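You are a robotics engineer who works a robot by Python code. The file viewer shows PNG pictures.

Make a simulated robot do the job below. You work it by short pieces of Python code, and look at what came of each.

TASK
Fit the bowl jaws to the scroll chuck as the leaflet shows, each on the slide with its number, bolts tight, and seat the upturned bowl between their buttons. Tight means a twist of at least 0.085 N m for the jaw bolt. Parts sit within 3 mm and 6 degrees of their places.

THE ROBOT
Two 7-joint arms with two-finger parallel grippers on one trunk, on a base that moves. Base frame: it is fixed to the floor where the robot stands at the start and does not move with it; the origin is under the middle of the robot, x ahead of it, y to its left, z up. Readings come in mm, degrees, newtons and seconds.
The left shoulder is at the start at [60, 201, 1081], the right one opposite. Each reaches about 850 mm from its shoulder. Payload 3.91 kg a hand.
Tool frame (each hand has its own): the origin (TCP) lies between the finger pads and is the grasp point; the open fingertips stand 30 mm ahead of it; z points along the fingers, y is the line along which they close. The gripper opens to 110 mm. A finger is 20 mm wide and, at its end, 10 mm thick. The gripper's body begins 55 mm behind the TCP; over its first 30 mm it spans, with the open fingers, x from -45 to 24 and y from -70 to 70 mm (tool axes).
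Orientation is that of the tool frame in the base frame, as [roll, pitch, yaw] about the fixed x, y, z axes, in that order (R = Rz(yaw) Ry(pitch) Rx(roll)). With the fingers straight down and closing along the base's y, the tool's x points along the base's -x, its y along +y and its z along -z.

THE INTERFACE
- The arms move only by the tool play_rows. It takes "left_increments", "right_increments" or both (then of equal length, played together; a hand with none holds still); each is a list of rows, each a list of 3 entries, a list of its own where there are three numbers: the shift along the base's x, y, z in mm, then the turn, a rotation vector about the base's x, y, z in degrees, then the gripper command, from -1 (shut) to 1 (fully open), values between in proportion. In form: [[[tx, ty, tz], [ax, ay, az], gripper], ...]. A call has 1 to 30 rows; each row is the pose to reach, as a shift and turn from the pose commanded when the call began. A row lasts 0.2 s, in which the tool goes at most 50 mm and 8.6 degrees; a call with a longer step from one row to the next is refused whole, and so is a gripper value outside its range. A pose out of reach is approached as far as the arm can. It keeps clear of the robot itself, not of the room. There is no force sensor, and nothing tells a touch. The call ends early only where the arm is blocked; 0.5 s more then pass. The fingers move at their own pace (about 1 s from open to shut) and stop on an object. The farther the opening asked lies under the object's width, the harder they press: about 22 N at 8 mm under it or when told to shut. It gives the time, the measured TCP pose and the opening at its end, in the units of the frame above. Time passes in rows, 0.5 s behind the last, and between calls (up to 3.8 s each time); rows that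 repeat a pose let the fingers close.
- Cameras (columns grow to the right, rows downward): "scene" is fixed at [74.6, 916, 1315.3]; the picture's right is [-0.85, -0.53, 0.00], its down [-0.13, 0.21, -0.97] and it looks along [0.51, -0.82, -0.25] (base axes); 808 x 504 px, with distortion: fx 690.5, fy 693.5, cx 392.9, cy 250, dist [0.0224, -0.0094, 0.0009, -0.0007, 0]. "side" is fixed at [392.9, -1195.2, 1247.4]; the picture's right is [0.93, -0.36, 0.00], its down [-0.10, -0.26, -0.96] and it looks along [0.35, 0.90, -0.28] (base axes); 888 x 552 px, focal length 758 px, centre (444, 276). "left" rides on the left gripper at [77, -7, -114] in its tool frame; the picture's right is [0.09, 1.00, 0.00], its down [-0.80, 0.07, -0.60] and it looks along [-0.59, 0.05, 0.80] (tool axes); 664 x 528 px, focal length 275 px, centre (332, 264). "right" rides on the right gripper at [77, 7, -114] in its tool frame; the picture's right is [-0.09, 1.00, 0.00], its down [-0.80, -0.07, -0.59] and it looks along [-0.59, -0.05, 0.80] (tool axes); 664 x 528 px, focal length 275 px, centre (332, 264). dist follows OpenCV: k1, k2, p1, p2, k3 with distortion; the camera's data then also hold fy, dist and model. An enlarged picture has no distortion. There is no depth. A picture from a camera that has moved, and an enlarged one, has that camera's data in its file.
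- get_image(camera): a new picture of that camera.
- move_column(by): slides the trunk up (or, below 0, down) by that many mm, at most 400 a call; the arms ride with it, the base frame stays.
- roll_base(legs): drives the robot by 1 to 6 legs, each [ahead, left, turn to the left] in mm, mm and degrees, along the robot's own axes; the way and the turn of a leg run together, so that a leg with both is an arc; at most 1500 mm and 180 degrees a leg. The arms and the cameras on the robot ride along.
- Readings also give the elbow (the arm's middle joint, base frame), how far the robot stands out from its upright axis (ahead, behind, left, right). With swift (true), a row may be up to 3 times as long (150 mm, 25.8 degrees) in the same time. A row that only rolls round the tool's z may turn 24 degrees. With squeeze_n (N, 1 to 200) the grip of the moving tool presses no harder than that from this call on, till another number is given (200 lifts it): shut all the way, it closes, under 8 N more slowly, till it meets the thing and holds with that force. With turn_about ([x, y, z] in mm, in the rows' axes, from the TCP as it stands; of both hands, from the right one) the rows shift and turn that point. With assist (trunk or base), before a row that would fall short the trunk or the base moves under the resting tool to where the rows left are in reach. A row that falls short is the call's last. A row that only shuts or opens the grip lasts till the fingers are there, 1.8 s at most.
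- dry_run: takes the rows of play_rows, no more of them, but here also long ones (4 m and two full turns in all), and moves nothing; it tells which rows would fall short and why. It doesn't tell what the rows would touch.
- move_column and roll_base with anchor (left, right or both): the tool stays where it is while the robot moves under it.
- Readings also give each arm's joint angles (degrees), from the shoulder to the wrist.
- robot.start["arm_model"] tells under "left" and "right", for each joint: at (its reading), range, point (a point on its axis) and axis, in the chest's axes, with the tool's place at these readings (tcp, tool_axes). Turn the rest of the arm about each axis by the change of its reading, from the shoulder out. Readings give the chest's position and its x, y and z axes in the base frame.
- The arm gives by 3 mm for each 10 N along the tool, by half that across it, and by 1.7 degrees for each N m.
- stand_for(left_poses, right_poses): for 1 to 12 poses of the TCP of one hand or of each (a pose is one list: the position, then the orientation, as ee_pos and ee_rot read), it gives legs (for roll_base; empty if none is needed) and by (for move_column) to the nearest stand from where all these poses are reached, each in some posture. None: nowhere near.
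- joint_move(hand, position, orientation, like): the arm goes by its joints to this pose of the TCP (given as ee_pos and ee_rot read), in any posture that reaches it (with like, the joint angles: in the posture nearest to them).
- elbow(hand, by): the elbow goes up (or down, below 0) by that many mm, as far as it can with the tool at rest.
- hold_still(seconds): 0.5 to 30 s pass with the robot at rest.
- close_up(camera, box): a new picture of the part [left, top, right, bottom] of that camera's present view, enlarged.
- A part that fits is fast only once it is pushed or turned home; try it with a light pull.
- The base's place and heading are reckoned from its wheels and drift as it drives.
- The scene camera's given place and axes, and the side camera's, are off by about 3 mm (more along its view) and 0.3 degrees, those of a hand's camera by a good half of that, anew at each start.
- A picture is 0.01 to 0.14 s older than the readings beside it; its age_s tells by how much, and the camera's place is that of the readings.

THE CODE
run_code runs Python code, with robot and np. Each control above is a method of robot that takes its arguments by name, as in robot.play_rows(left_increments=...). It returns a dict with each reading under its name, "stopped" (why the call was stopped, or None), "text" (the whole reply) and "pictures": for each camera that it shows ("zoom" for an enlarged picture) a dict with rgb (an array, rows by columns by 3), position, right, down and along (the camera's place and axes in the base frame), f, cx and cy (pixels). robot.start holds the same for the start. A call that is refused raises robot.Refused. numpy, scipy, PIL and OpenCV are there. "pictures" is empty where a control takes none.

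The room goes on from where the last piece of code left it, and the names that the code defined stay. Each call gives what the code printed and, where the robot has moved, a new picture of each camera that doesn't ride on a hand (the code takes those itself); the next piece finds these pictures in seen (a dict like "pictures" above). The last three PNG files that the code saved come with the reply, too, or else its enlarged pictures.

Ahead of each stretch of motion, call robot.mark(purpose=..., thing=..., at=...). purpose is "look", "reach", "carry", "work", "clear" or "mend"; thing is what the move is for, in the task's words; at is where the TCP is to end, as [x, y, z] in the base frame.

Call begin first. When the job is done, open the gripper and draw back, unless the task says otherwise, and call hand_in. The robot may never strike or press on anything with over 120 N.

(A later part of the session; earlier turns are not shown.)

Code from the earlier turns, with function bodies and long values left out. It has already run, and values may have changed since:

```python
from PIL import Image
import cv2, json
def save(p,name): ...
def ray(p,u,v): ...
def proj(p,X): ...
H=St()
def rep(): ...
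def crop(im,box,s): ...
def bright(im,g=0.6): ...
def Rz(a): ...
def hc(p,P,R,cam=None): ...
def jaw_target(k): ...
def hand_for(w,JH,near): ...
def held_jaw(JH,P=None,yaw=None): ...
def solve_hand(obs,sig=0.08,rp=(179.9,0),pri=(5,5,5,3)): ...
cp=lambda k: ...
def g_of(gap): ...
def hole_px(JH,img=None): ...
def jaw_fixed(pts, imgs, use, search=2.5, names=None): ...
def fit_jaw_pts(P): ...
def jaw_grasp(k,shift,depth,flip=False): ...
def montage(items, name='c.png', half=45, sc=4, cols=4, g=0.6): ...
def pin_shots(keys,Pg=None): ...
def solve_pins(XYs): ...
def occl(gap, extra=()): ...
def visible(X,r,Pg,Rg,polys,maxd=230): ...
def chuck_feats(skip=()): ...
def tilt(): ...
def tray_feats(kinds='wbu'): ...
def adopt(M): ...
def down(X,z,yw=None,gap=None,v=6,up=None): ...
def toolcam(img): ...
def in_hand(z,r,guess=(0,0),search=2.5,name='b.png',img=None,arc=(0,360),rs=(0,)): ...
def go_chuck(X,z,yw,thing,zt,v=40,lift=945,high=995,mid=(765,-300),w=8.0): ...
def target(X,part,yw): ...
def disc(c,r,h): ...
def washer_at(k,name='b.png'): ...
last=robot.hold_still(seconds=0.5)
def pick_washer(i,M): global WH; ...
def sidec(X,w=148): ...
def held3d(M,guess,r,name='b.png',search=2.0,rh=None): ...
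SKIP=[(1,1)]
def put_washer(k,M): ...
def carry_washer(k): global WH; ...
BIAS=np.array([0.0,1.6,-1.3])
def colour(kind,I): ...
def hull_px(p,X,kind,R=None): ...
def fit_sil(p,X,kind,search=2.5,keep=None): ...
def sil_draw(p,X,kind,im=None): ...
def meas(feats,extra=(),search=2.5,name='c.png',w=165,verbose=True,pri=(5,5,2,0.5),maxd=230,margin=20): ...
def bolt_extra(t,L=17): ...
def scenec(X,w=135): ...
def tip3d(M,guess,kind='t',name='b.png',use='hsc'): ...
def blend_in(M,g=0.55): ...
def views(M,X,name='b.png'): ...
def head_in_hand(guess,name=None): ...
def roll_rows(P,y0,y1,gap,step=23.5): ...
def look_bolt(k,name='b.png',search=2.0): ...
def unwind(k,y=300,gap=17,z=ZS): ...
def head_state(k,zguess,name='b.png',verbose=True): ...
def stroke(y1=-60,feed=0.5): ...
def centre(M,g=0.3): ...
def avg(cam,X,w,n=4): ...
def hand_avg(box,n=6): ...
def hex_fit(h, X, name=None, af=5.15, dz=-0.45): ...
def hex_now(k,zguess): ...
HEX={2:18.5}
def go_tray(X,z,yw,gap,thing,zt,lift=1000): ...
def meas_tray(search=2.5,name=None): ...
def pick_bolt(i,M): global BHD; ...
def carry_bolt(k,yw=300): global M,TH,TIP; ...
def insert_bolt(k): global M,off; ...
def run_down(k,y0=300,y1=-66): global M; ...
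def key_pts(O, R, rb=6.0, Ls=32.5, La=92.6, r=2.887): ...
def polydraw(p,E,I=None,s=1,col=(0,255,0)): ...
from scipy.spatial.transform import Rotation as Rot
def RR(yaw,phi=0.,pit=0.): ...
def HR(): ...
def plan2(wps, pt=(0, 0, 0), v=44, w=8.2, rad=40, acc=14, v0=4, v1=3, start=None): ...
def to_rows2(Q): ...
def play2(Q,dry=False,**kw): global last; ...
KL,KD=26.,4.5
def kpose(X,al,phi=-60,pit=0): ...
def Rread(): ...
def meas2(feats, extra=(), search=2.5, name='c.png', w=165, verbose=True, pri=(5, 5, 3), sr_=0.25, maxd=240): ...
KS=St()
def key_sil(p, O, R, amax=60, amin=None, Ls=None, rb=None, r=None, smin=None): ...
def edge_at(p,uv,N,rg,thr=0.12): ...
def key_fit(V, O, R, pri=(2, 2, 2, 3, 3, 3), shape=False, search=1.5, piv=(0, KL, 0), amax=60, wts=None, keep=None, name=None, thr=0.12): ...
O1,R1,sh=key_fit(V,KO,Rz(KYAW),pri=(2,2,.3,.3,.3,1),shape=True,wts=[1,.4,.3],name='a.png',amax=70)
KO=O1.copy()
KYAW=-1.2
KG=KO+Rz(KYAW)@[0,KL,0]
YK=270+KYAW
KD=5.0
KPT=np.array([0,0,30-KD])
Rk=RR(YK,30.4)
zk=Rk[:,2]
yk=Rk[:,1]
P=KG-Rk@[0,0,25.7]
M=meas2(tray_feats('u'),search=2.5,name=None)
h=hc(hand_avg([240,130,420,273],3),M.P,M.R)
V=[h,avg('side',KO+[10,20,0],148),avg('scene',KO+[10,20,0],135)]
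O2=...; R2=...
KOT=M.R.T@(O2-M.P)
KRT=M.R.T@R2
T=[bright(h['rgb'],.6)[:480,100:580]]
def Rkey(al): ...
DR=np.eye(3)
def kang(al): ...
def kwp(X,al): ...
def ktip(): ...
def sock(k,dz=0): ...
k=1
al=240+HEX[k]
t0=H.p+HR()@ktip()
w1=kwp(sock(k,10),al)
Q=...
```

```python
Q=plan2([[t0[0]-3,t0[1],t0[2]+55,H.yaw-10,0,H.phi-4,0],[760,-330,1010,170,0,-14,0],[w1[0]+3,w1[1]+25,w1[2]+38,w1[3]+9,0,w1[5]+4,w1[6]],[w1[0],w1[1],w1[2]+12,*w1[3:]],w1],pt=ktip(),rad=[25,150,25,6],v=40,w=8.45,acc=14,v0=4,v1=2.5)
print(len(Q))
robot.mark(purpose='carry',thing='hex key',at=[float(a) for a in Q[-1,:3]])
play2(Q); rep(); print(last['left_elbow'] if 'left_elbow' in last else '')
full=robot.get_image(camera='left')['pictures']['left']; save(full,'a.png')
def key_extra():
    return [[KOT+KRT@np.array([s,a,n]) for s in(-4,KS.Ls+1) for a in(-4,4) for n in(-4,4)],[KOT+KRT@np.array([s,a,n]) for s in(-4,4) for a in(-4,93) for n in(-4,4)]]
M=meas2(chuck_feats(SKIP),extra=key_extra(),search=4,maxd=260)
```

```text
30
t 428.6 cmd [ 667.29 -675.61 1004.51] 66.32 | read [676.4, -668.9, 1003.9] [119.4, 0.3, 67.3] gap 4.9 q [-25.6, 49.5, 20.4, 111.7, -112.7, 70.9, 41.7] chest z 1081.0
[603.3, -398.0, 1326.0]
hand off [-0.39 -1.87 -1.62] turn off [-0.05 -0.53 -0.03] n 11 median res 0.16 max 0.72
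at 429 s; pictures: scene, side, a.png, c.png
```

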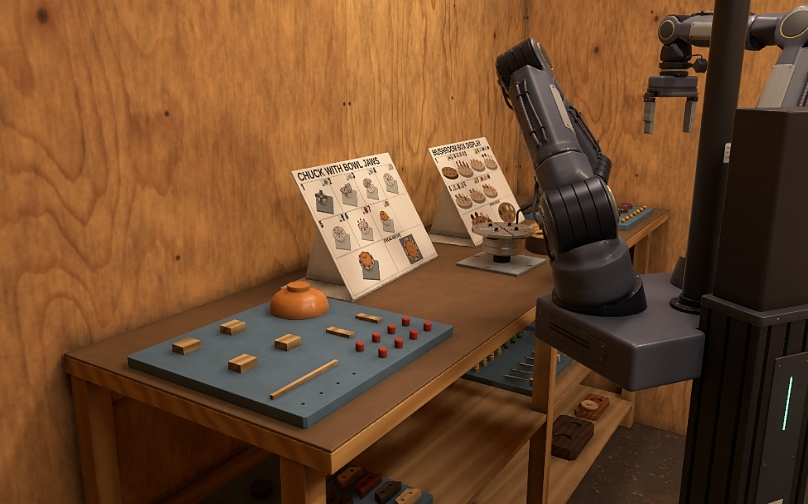

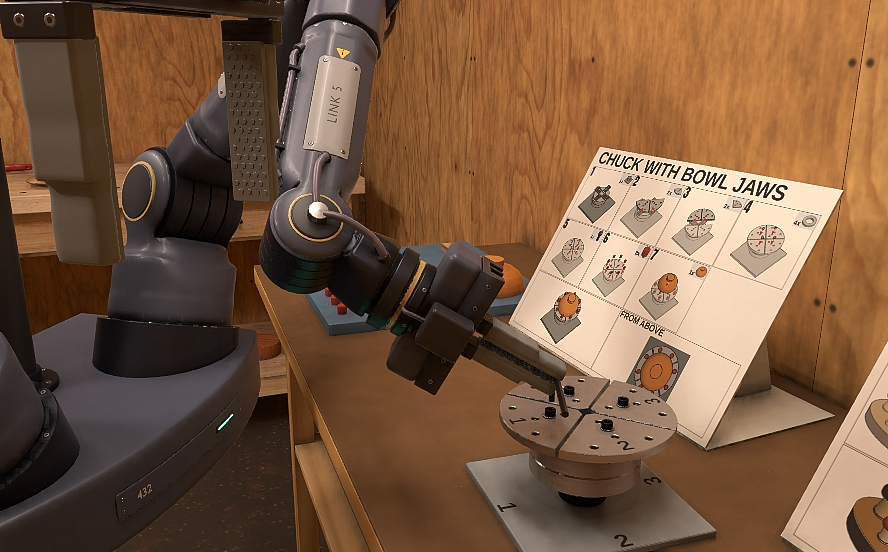

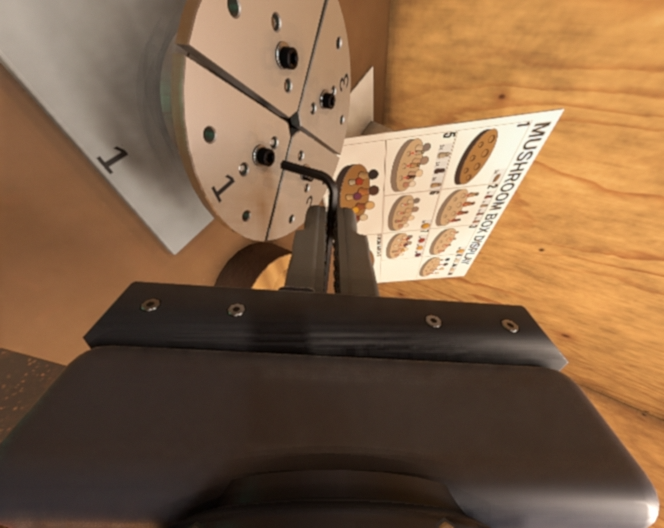

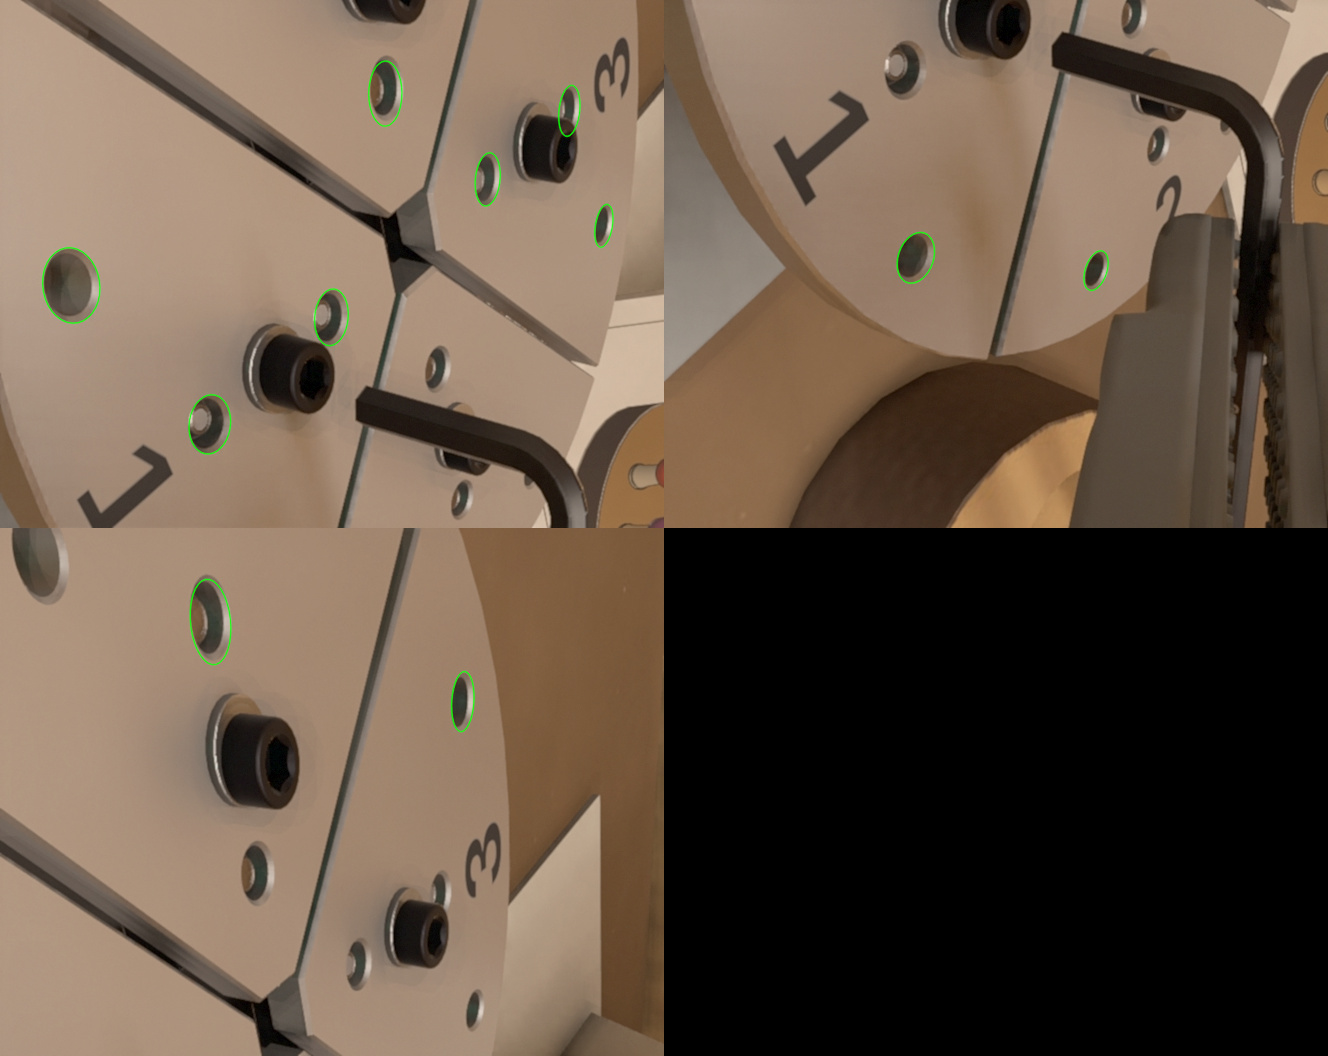

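```python
KB=[235,115,365,218]
def on_head(p,X,search=1.5,keep=None):
    c,s=fit_sil(p,X,'b',search,keep=keep); o,d=ray(p,*proj(p,c)); d=d/np.linalg.norm(d); e=(X-o)-((X-o)@d)*d
    q={a:b for a,b in p.items()}; q['position']=p['position']+e; return q,e
def key_state(k,name='a.png',name2='b.png',use='hsc',local=True,pri=(1.5,1.5,1.5,2,3,2),smax=None,search=1.5):
    global M,KOw,KRw,V
    M=meas2(chuck_feats(SKIP),extra=key_extra(),search=3,maxd=260,name=None)
    X=sock(k); O=M.P+M.R@KOT; R=M.R@KRT
    sd=sidec(X+[0,0,12]); sd['rgb']=np.mean([sd['rgb']]+[sidec(X+[0,0,12])['rgb'] for _ in range(2)],0).round().astype(np.uint8)
    V={'h':hc(hand_avg(KB,3),M.P,M.R),'s':sd,'c':scenec(X+[0,0,12])}
    if local:
        for v in use:
            up=proj(V[v],X+[0,0,1])-proj(V[v],X); up=(up/np.linalg.norm(up)).ravel()
            V[v],e=on_head(V[v],X,keep=(lambda n:n@up<0.75) if smax else None); print(v,'camera shifted',e,end='; ')
    def keep(iv,P):
        m=(P[:,1]<14)|((P[:,1]>42)&(use[iv]!='h'))
        return m&(P[:,0]<smax) if smax else m
    KOw,KRw,_=key_fit([V[v] for v in use],O,R,pri=pri,amax=92,wts=[{'h':1,'s':.8,'c':.3}[v] for v in use],keep=keep,name=name,search=search)
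    tip=KOw+KRw@[KS.Ls,0,0]; az=np.degrees(np.arctan2(KRw[1,1],KRw[0,1]))%360
    ot,rt=M.R.T@(KOw-M.P),M.R.T@KRw
    print('\ntip - socket',tip-X,'lean of short arm',np.degrees(KRw[:2,0]),'azimuth',az.round(2),'\ngrip point in tool',ot+rt@[0,KL,0],'turned in grip (tool axes)',np.degrees(Rot.from_matrix(rt@KRT0.T).as_rotvec()))
    if name2:
        T=[]
        for v,hw in(('h',14),('s',14),('c',14)):
            p=V[v]; kk=p['f']/((X-p['position'])@p['along']); c=proj(p,X+[0,0,2]).ravel(); up=(proj(p,X+[0,0,3]).ravel()-c); up/=np.linalg.norm(up); s=500/(2*hw*kk)
            A=s*np.array([[-up[1],up[0]],[-up[0],-up[1]]]); A=np.hstack([A,(250-A@c)[:,None]])
            T.append(cv2.warpAffine(bright(p['rgb'],.5),A,(500,500),flags=cv2.INTER_CUBIC))
        Image.fromarray(np.hstack(T)).save(name2)
    return tip,az,ot,rt
KRT0=KRT.copy(); KOT0=KOT.copy()
tip,az,ot,rt=key_state(1)
```

```text
hand off [-0.41 -1.85 -1.59] turn off [-0.04 -0.52 -0.03] n 11 median res 0.14 max 0.73
h camera shifted [-0.31 -0.   -0.28]; s camera shifted [-0.13  0.02 -0.11]; c camera shifted [ 0.25  0.16 -0.26]; key shift [ 0.12 -0.15  0.24] turn [-0.22 -0.03  0.3 ] shape [33.1   8.4   2.73] n [112, 133, 122] res [0.033, 0.052, 0.194]

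tip - socket [-0.31 -1.78  8.43] lean of short arm [ 0.37 -0.3 ] azimuth 246.69 
grip point in tool [ 0.23 -0.14 27.1 ] turned in grip (tool axes) [ 0.03  0.04 -0.37]
at 429 s; pictures: a.png, b.png
```

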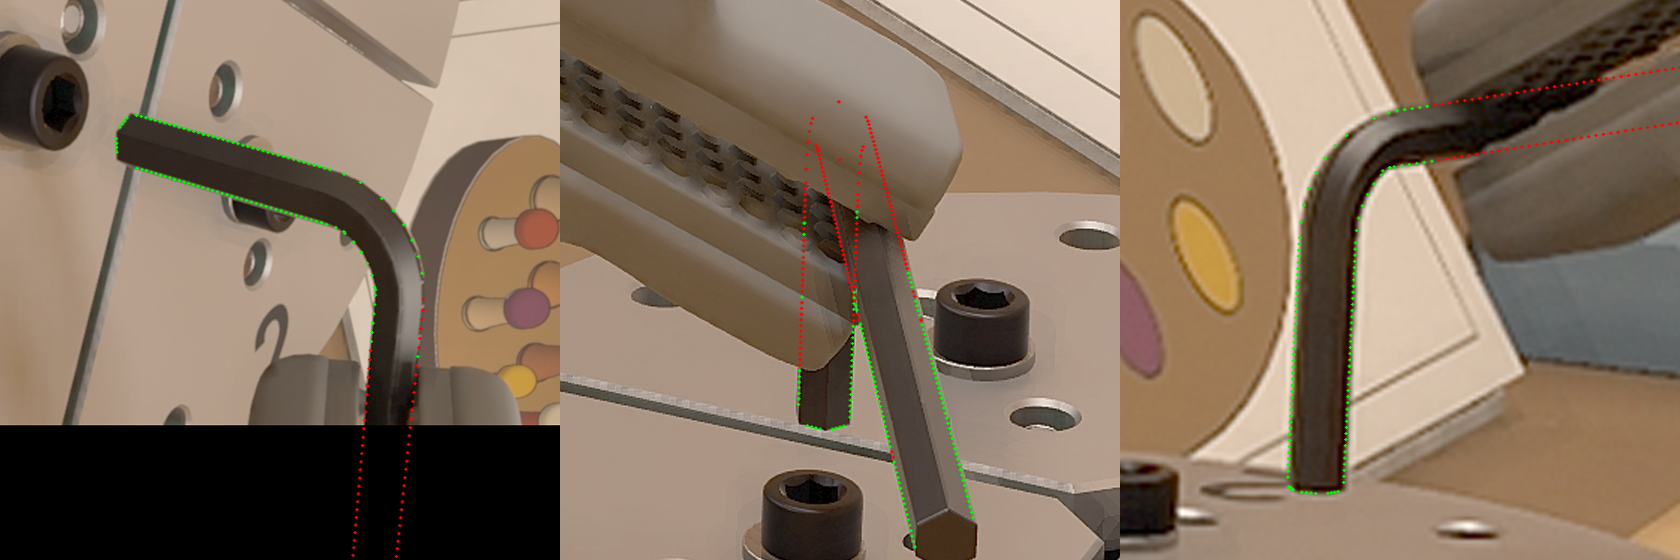

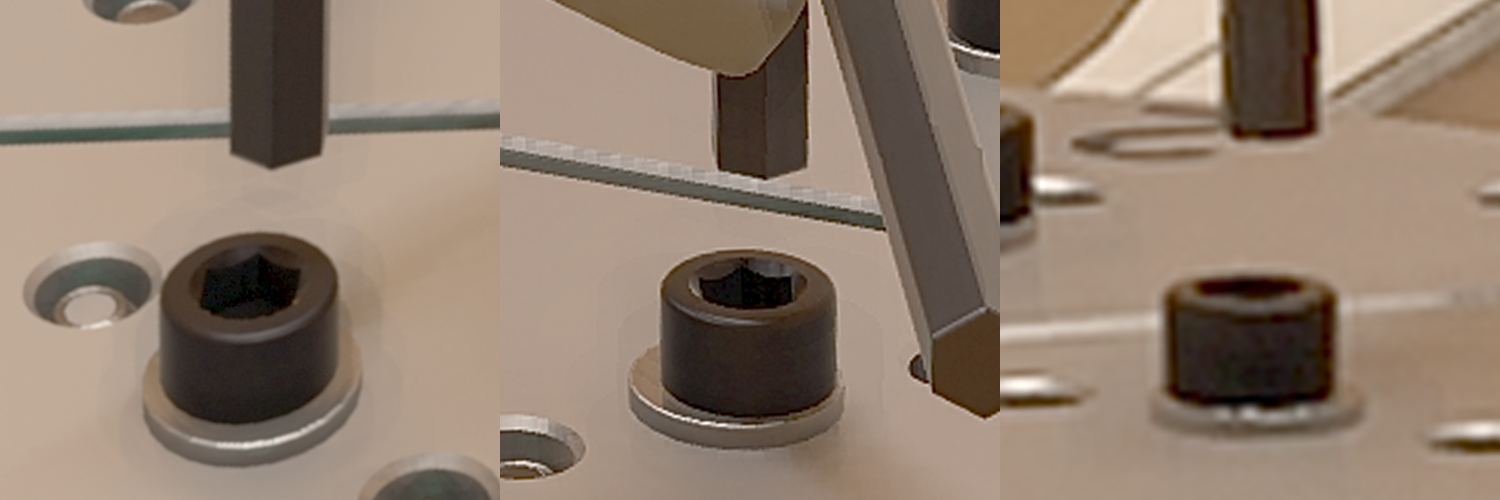

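```python
def ktip_cmd(): return H.p+HR()@ktip()
def key_blend(tip,g): H.p=H.p+g*(tip-ktip_cmd())
def key_rows(pts,al0=None):
    rows=[]
    for X,al in pts:
        y,ph,pi=kang(al); rows.append([*(np.array(X)-RR(y,ph,pi)@ktip()),y,0,ph,pi])
    return rows
KOT,KRT=ot.copy(),rt.copy()
DR=HR().T@Rot.from_rotvec(np.radians(0.7*M.e)).as_matrix()@HR()
key_blend(tip,0.8)
robot.mark(purpose='work',thing='jaw bolt',at=[float(a) for a in key_rows([(sock(1,-3),al)])[0][:3]])
play2(key_rows([(sock(1,z),al) for z in(6.0,3.5,1.6,0.2,-1.0)])); rep()
tip,az,ot,rt=key_state(1,smax=KS.Ls-6,pri=(0.4,1,1,2,2,2))
```

```text
t 429.9 cmd [ 667.45 -675.82  993.62] 66.13 | read [676.8, -668.5, 994.7] [119.4, 0.2, 67.3] gap 4.9 q [-25.4, 50.6, 19.9, 112.0, -113.9, 71.0, 43.2] chest z 1081.0
hand off [ 0.41 -0.36  0.29] turn off [-0.33 -0.73  0.17] n 9 median res 0.09 max 0.7
h camera shifted [-0.37  0.09 -0.46]; s camera shifted [-0.16 -0.03 -0.22]; c camera shifted [ 0.23  0.19 -0.43]; key shift [ 0.22 -0.09 -0.08] turn [ 0.16 -0.33  0.28] shape [33.1   8.4   2.73] n [84, 108, 97] res [0.048, 0.08, 0.103]

tip - socket [ 0.6  -0.55 -0.93] lean of short arm [-0.05 -0.43] azimuth 246.53 
grip point in tool [ 0.32 -0.29 27.27] turned in grip (tool axes) [ 0.36 -0.23 -0.54]
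at 430 s; pictures: scene, side, a.png, b.png
```

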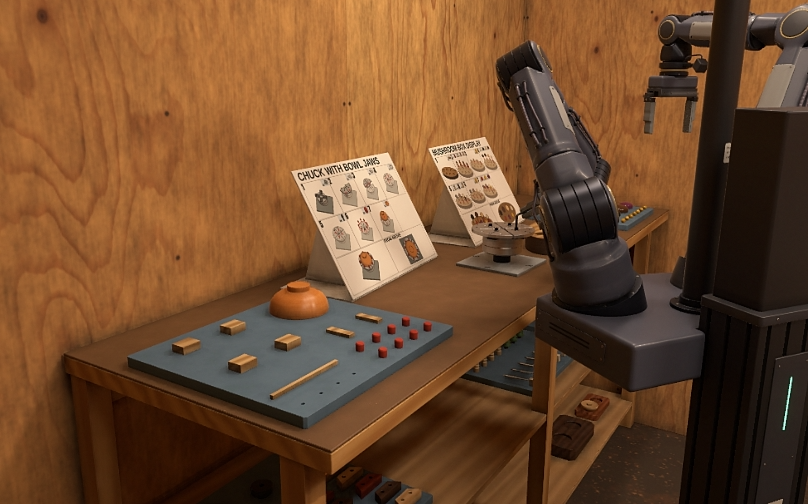

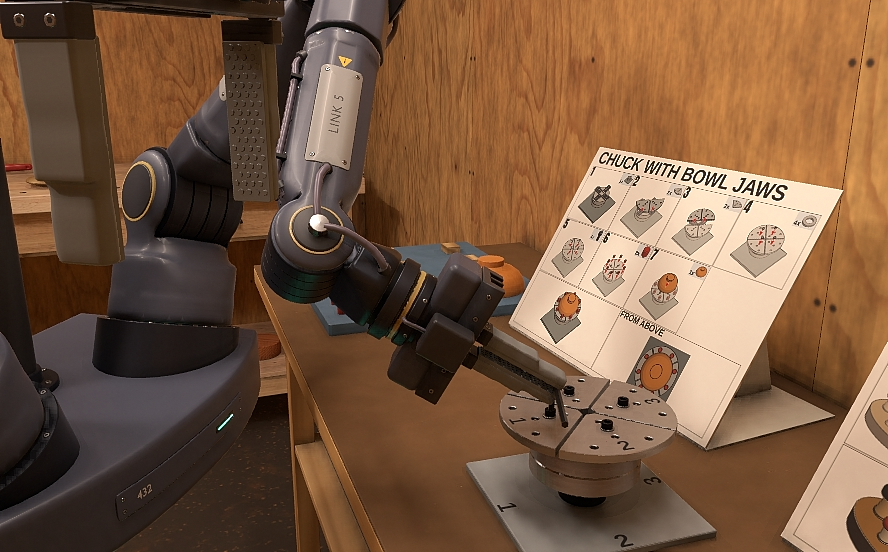

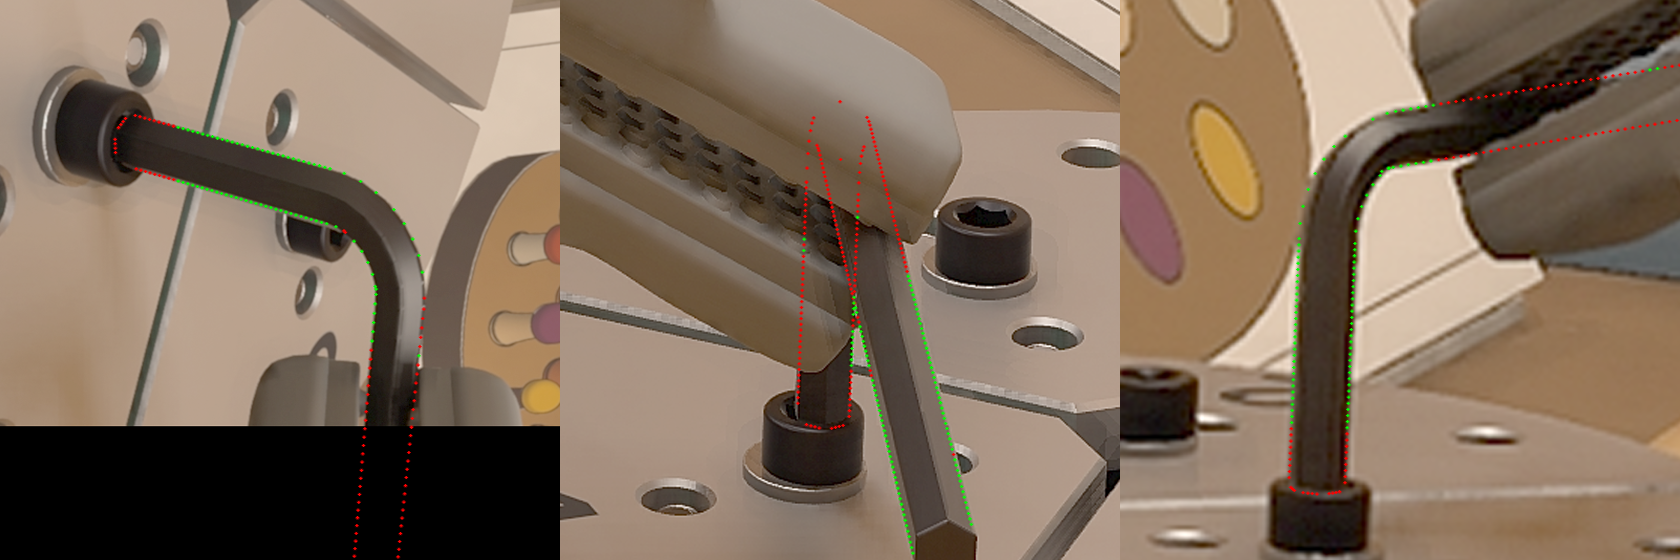

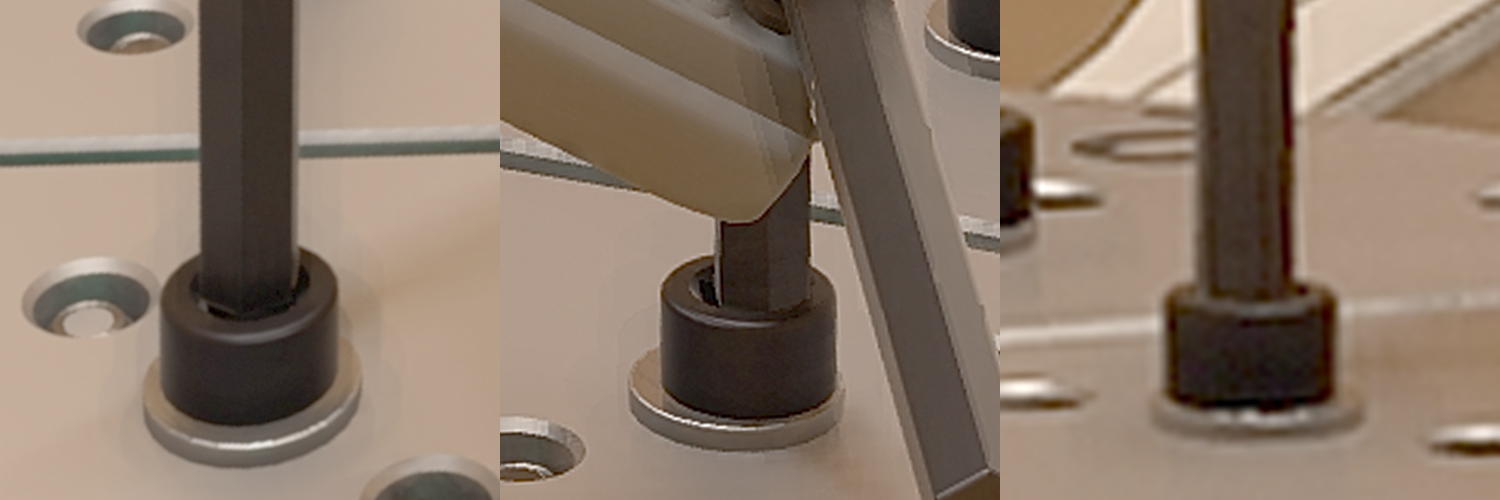

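```python
key_blend(tip,0.65)
play2(key_rows([(sock(1,z),al) for z in(-1.2,-2.1,-3.0)])); rep()
tip,az,ot,rt=key_state(1,smax=KS.Ls-8,pri=(0.4,1,1,2,2,2))
```

```text
t 430.6 cmd [ 667.45 -675.82  991.62] 66.13 | read [676.9, -668.1, 992.6] [119.4, 0.3, 67.3] gap 4.9 q [-25.4, 50.9, 19.7, 112.2, -114.2, 71.1, 43.7] chest z 1081.0
hand off [ 0.06  0.17 -0.36] turn off [-0.38 -0.69  0.16] n 9 median res 0.09 max 0.72
h camera shifted [-0.37  0.06 -0.44]; s camera shifted [-0.13 -0.03 -0.19]; c camera shifted [ 0.26  0.19 -0.36]; key shift [ 0.3   0.05 -0.19] turn [ 0.14 -0.66 -0.03] shape [33.1   8.4   2.73] n [83, 109, 88] res [0.053, 0.078, 0.111]

tip - socket [ 0.15  0.   -3.55] lean of short arm [-0.27 -0.06] azimuth 246.54 
grip point in tool [ 0.18 -0.31 27.41] turned in grip (tool axes) [ 0.69 -0.06 -0.27]
at 431 s; pictures: scene, side, a.png, b.png
```

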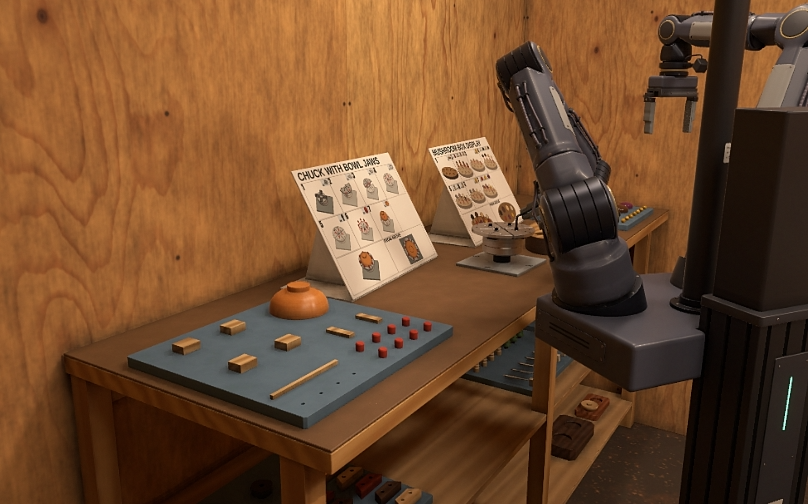

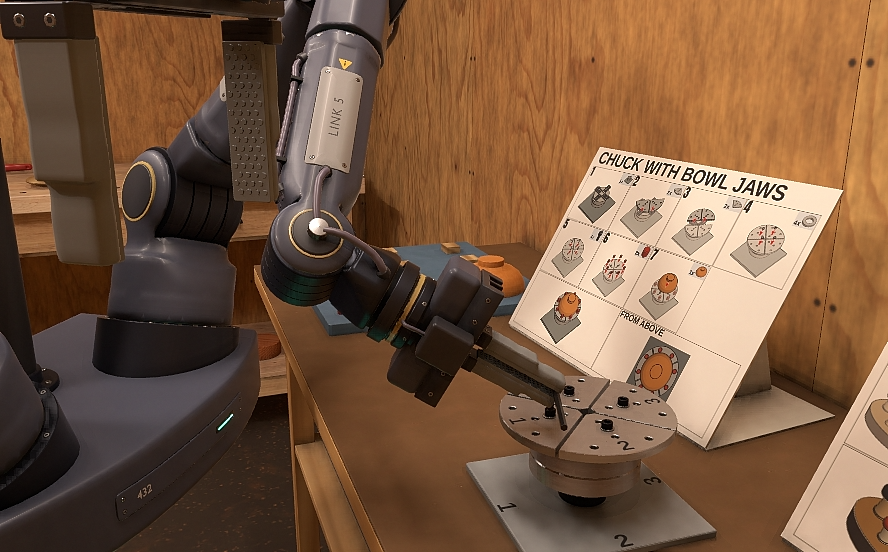

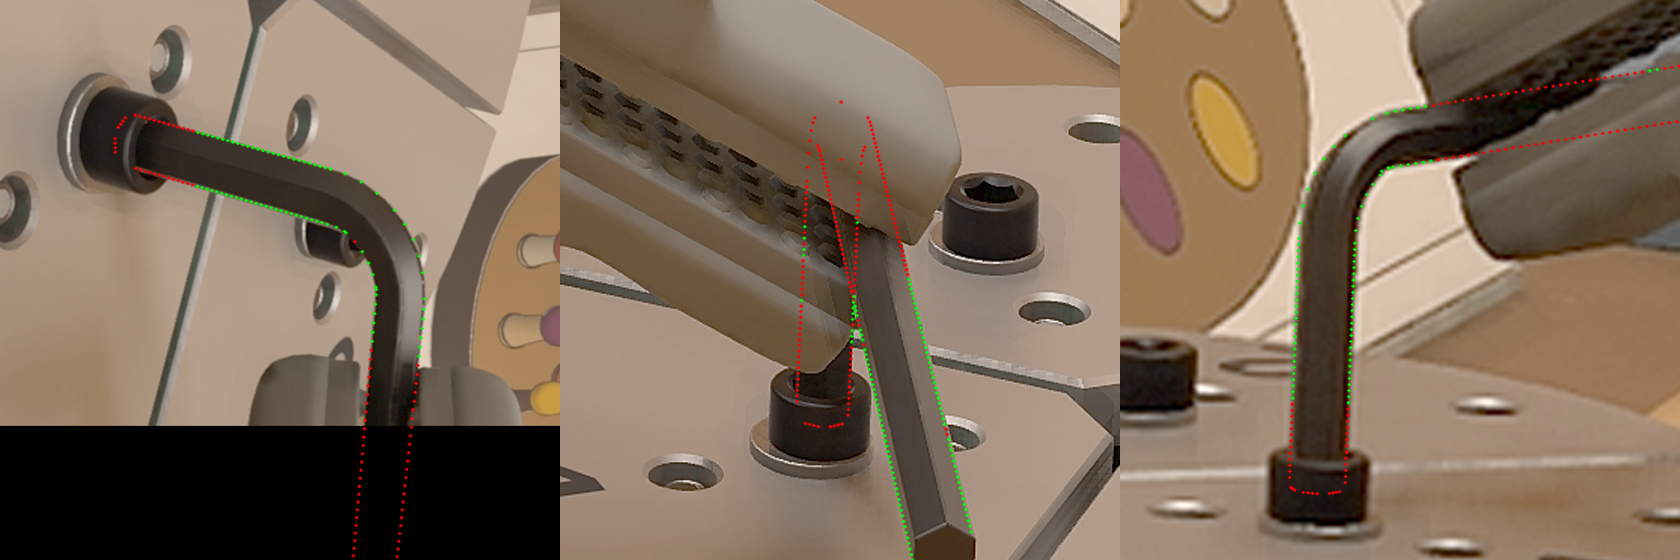

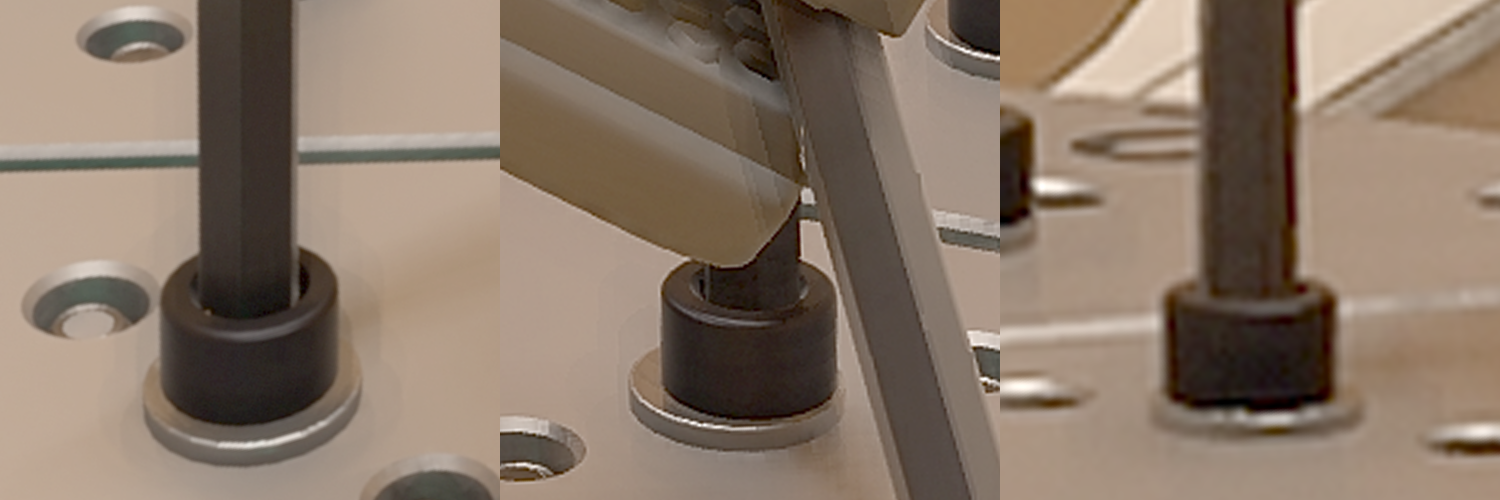

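```python
key_blend(tip,0.4); ZK=-3.4
def key_turn(k,d,step=4.,lead=0.):
    global al
    n=int(np.ceil(abs(d)/step)); A=np.linspace(al,al-d,n+1)[1:]
    play2(key_rows([(sock(k,ZK)+lead*Rkey(a)[:,2],a) for a in A])); al=A[-1]
key_turn(1,12); rep(); print('al',al)
tip,az,ot,rt=key_state(1,smax=KS.Ls-8,pri=(0.6,1,1.5,3,3,3))
```

```text
t 431.7 cmd [ 665.14 -668.87  991.22] 54.13 | read [673.9, -661.6, 993.1] [119.8, 0.2, 55.2] gap 5.0 q [-21.0, 46.2, 19.5, 119.1, -125.5, 62.1, 43.3] chest z 1081.0
al 234.5
hand off [ 0.29 -0.2  -0.37] turn off [-0.27 -0.4   0.19] n 11 median res 0.11 max 0.67
h camera shifted [-0.37  0.1  -0.41]; s camera shifted [-0.04 -0.08 -0.19]; c camera shifted [ 0.24  0.18 -0.36]; key shift [0.18 0.17 0.01] turn [-0.43 -0.02 -0.36] shape [33.1   8.4   2.73] n [80, 90, 87] res [0.054, 0.06, 0.101]

tip - socket [ 0.15 -0.05 -3.77] lean of short arm [0.24 0.14] azimuth 235.14 
grip point in tool [ 0.07 -0.3  27.18] turned in grip (tool axes) [ 0.05  0.59 -0.26]
at 432 s; pictures: scene, side, a.png, b.png
```

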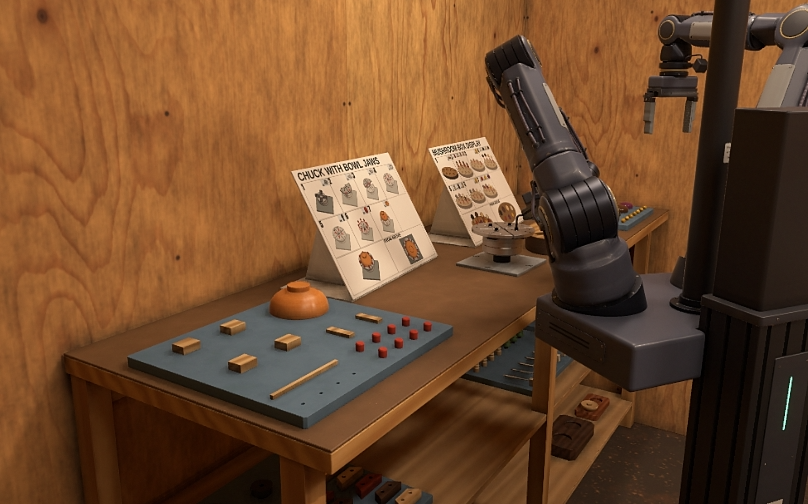

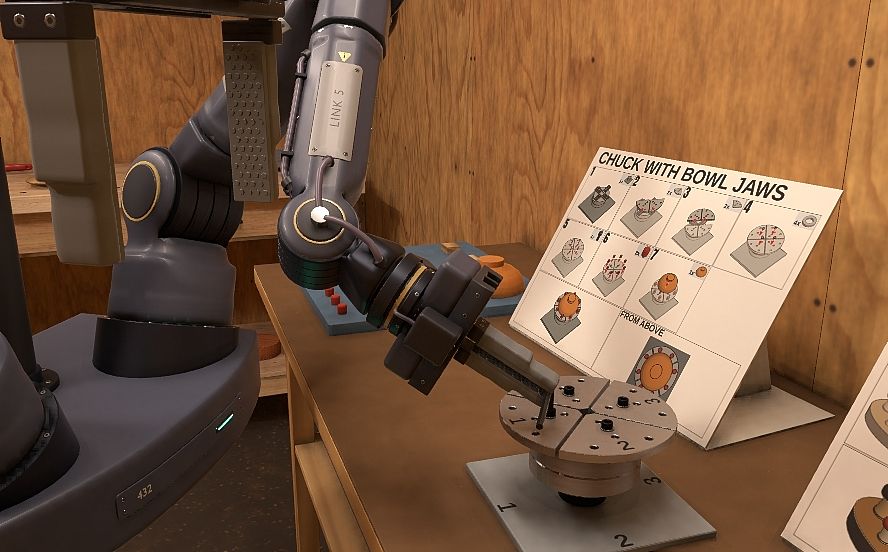

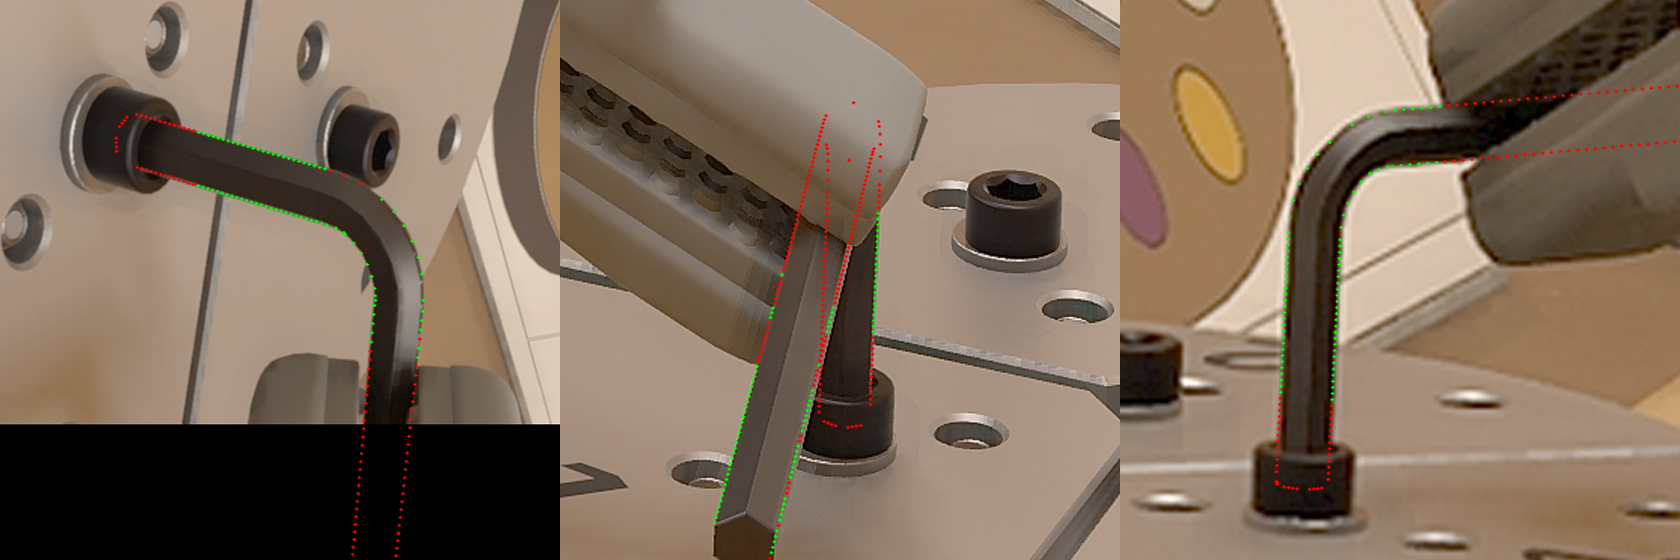

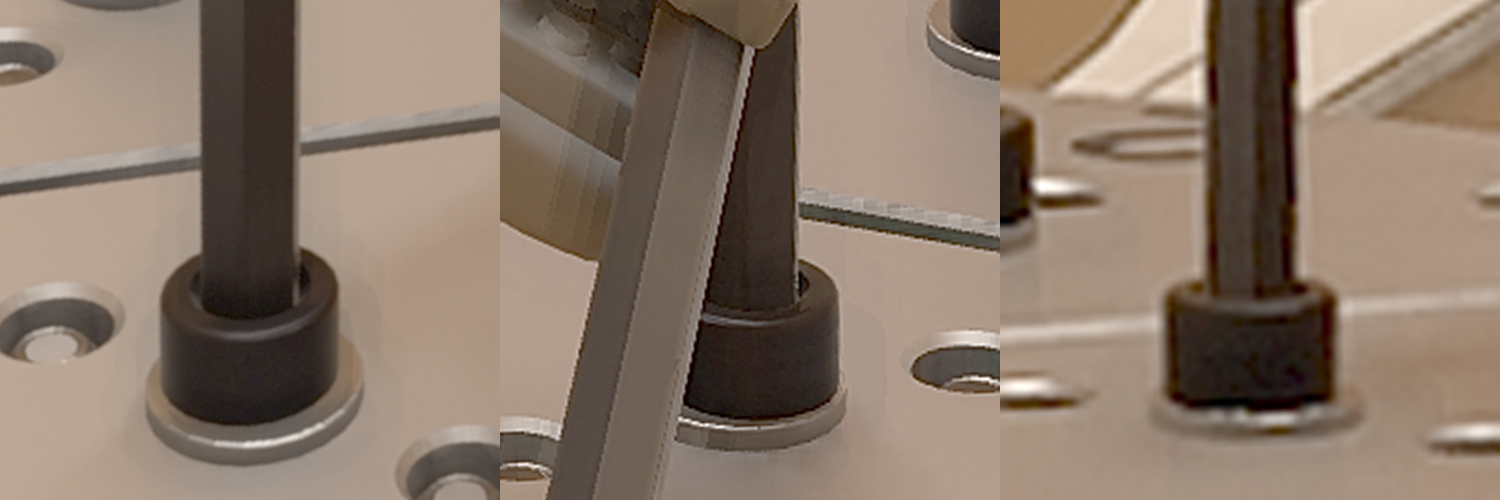

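```python
key_turn(1,10,step=3.4); rep(); print('al',al)
tip,az,ot,rt=key_state(1,smax=KS.Ls-8,pri=(0.8,1,2,4,4,4),search=2)
```

```text
t 432.6 cmd [ 664.34 -662.81  991.22] 44.13 | read [673.7, -654.7, 991.6] [119.6, 0.4, 45.2] gap 5.0 q [-15.8, 42.8, 19.5, 123.6, -137.4, 54.4, 43.8] chest z 1081.0
al 224.5
hand off [ 0.19  0.01 -0.38] turn off [-0.55 -0.38  0.22] n 11 median res 0.12 max 0.68
h camera shifted [-0.37  0.12 -0.36]; s camera shifted [-0.16 -0.03 -0.22]; c camera shifted [ 0.24  0.17 -0.31]; key shift [ 0.34  0.28 -0.02] turn [-0.12 -0.85 -0.74] shape [33.1   8.4   2.73] n [82, 144, 92] res [0.05, 0.119, 0.104]

tip - socket [-0.03  0.31 -3.76] lean of short arm [-0.01  0.74] azimuth 224.86 
grip point in tool [-0.05 -0.43 27.29] turned in grip (tool axes) [0.88 0.51 0.21]
at 433 s; pictures: scene, side, a.png, b.png
```

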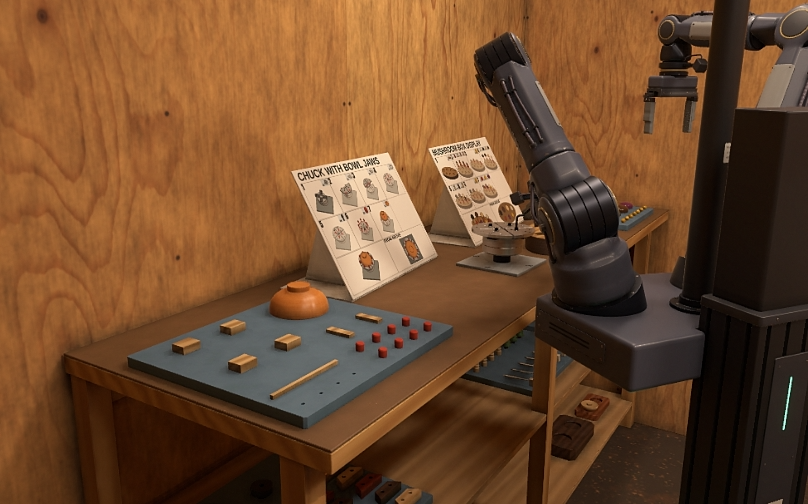

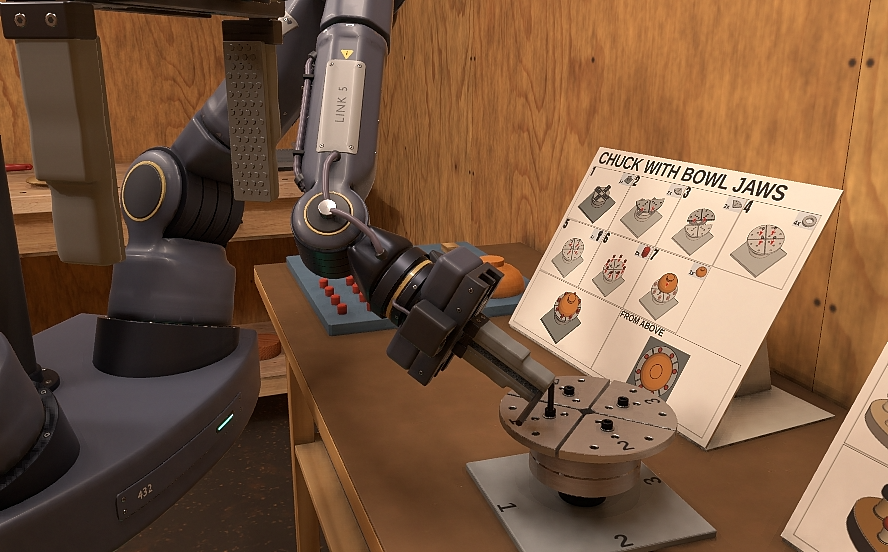

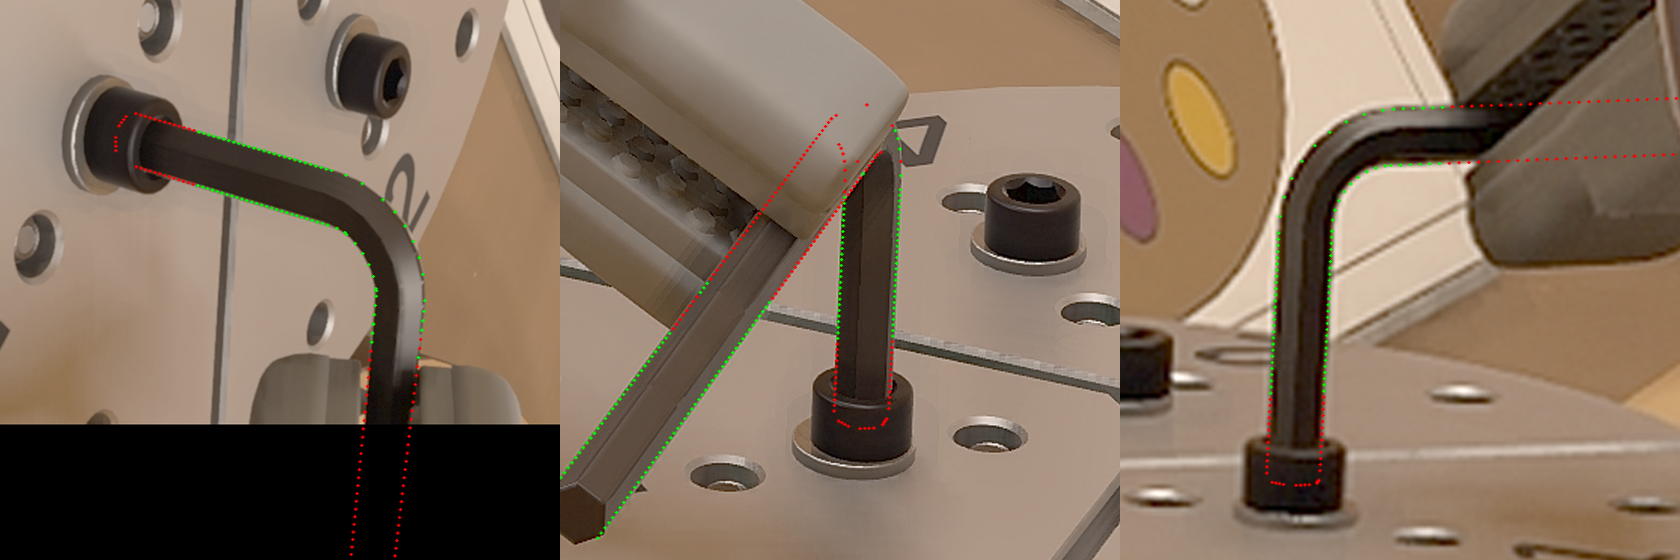

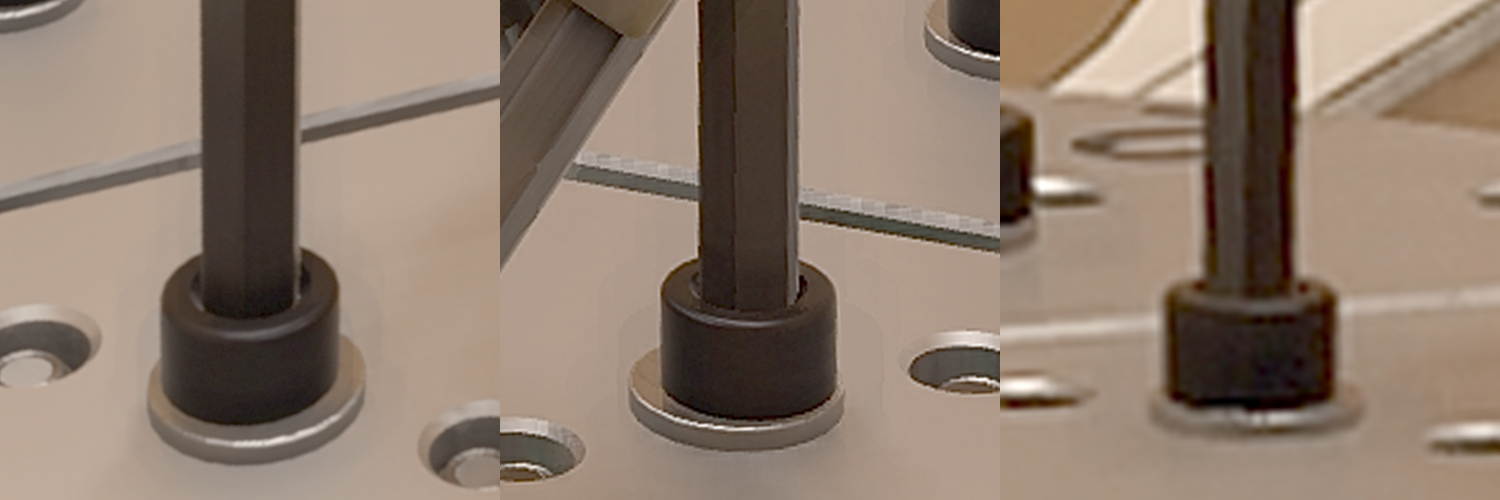

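```python
def lag_of(rt): return np.degrees(Rot.from_matrix(rt@KRT.T).as_rotvec())
for i in range(4):
    r=play2(key_rows([(sock(1,ZK),a) for a in(al-4,al-8,al-12)]),dry=True)
    if 'every row' not in r['text']: break
    key_turn(1,12); rep(); print('al',al,last['left_elbow'])
    tip,az,ot,rt=key_state(1,smax=KS.Ls-8,pri=(0.8,1,2,4,4,4),search=2)
    if abs(lag_of(rt)[1])>1.6 or az-al>1.8 or np.linalg.norm((tip-sock(1))[:2])>0.9: break
```

```text
3 every row is in reach
t 433.6 cmd [ 664.8  -655.49  991.22] 32.13 | read [673.9, -647.4, 992.3] [119.8, 0.4, 33.0] gap 5.0 q [-7.2, 39.3, 20.7, 126.3, -153.4, 43.2, 44.3] chest z 1081.0
al 212.5 [637.8, -308.4, 1336.3]
hand off [ 0.26 -0.24 -0.38] turn off [-0.38 -0.17 -0.01] n 12 median res 0.13 max 0.63
h camera shifted [-0.32  0.17 -0.32]; s camera shifted [-0.16 -0.03 -0.22]; c camera shifted [ 0.22  0.16 -0.31]; key shift [0.14 0.17 0.08] turn [-0.71 -0.24 -0.63] shape [33.1   8.4   2.73] n [78, 161, 88] res [0.036, 0.094, 0.109]

tip - socket [ 0.04  0.21 -3.68] lean of short arm [0.29 0.39] azimuth 213.23 
grip point in tool [ 0.06 -0.3  27.1 ] turned in grip (tool axes) [ 0.26  0.98 -0.17]
3 every row is in reach
t 434.8 cmd [ 666.76 -648.43  991.22] 20.13 | read [676.0, -640.8, 991.9] [119.9, 0.6, 21.1] gap 5.0 q [13.4, 40.8, 36.6, 126.3, -162.6, 33.1, 32.5] chest z 1080.5
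al 200.5 [683.7, -250.2, 1300.7]
hand off [ 0.05 -0.28 -0.32] turn off [-0.33  0.04  0.23] n 11 median res 0.19 max 1.24
h camera shifted [-0.25  0.23 -0.33]; s camera shifted [-0.16 -0.03 -0.22]; c camera shifted [ 0.22  0.15 -0.29]; key shift [ 0.16  0.12 -0.08] turn [-1.15  0.24 -0.68] shape [33.1   8.4   2.73] n [83, 172, 38] res [0.049, 0.054, 0.102]

tip - socket [ 0.03  0.2  -3.72] lean of short arm [ 0.45 -0.03] azimuth 201.9 
grip point in tool [ 0.11 -0.24 27.25] turned in grip (tool axes) [-0.21  1.38 -0.34]
3 every row is in reach
t 435.8 cmd [ 670.15 -641.93  991.22] 8.13 | read [677.6, -633.3, 991.6] [119.8, 0.4, 9.1] gap 5.0 q [28.9, 45.1, 48.1, 123.5, -164.8, 19.1, 17.1] chest z 1082.1
al 188.5 [707.0, -203.6, 1263.2]
hand off [-0.23 -0.24 -0.39] turn off [-0.34 -0.17  0.31] n 12 median res 0.18 max 0.81
h camera shifted [-0.19  0.25 -0.29]; s camera shifted [-0.13 -0.03 -0.19]; c camera shifted [ 0.22  0.15 -0.29]; key shift [ 0.01  0.07 -0.38] turn [-2.14  1.45 -0.17] shape [33.1   8.4   2.73] n [84, 152, 17] res [0.052, 0.114, 0.292]

tip - socket [-0.05 -0.32 -3.71] lean of short arm [ 0.42 -1.42] azimuth 190.98 
grip point in tool [ 0.17  0.04 27.43] turned in grip (tool axes) [-1.43  1.98 -1.27]
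at 436 s; pictures: scene, side, a.png, b.png
```

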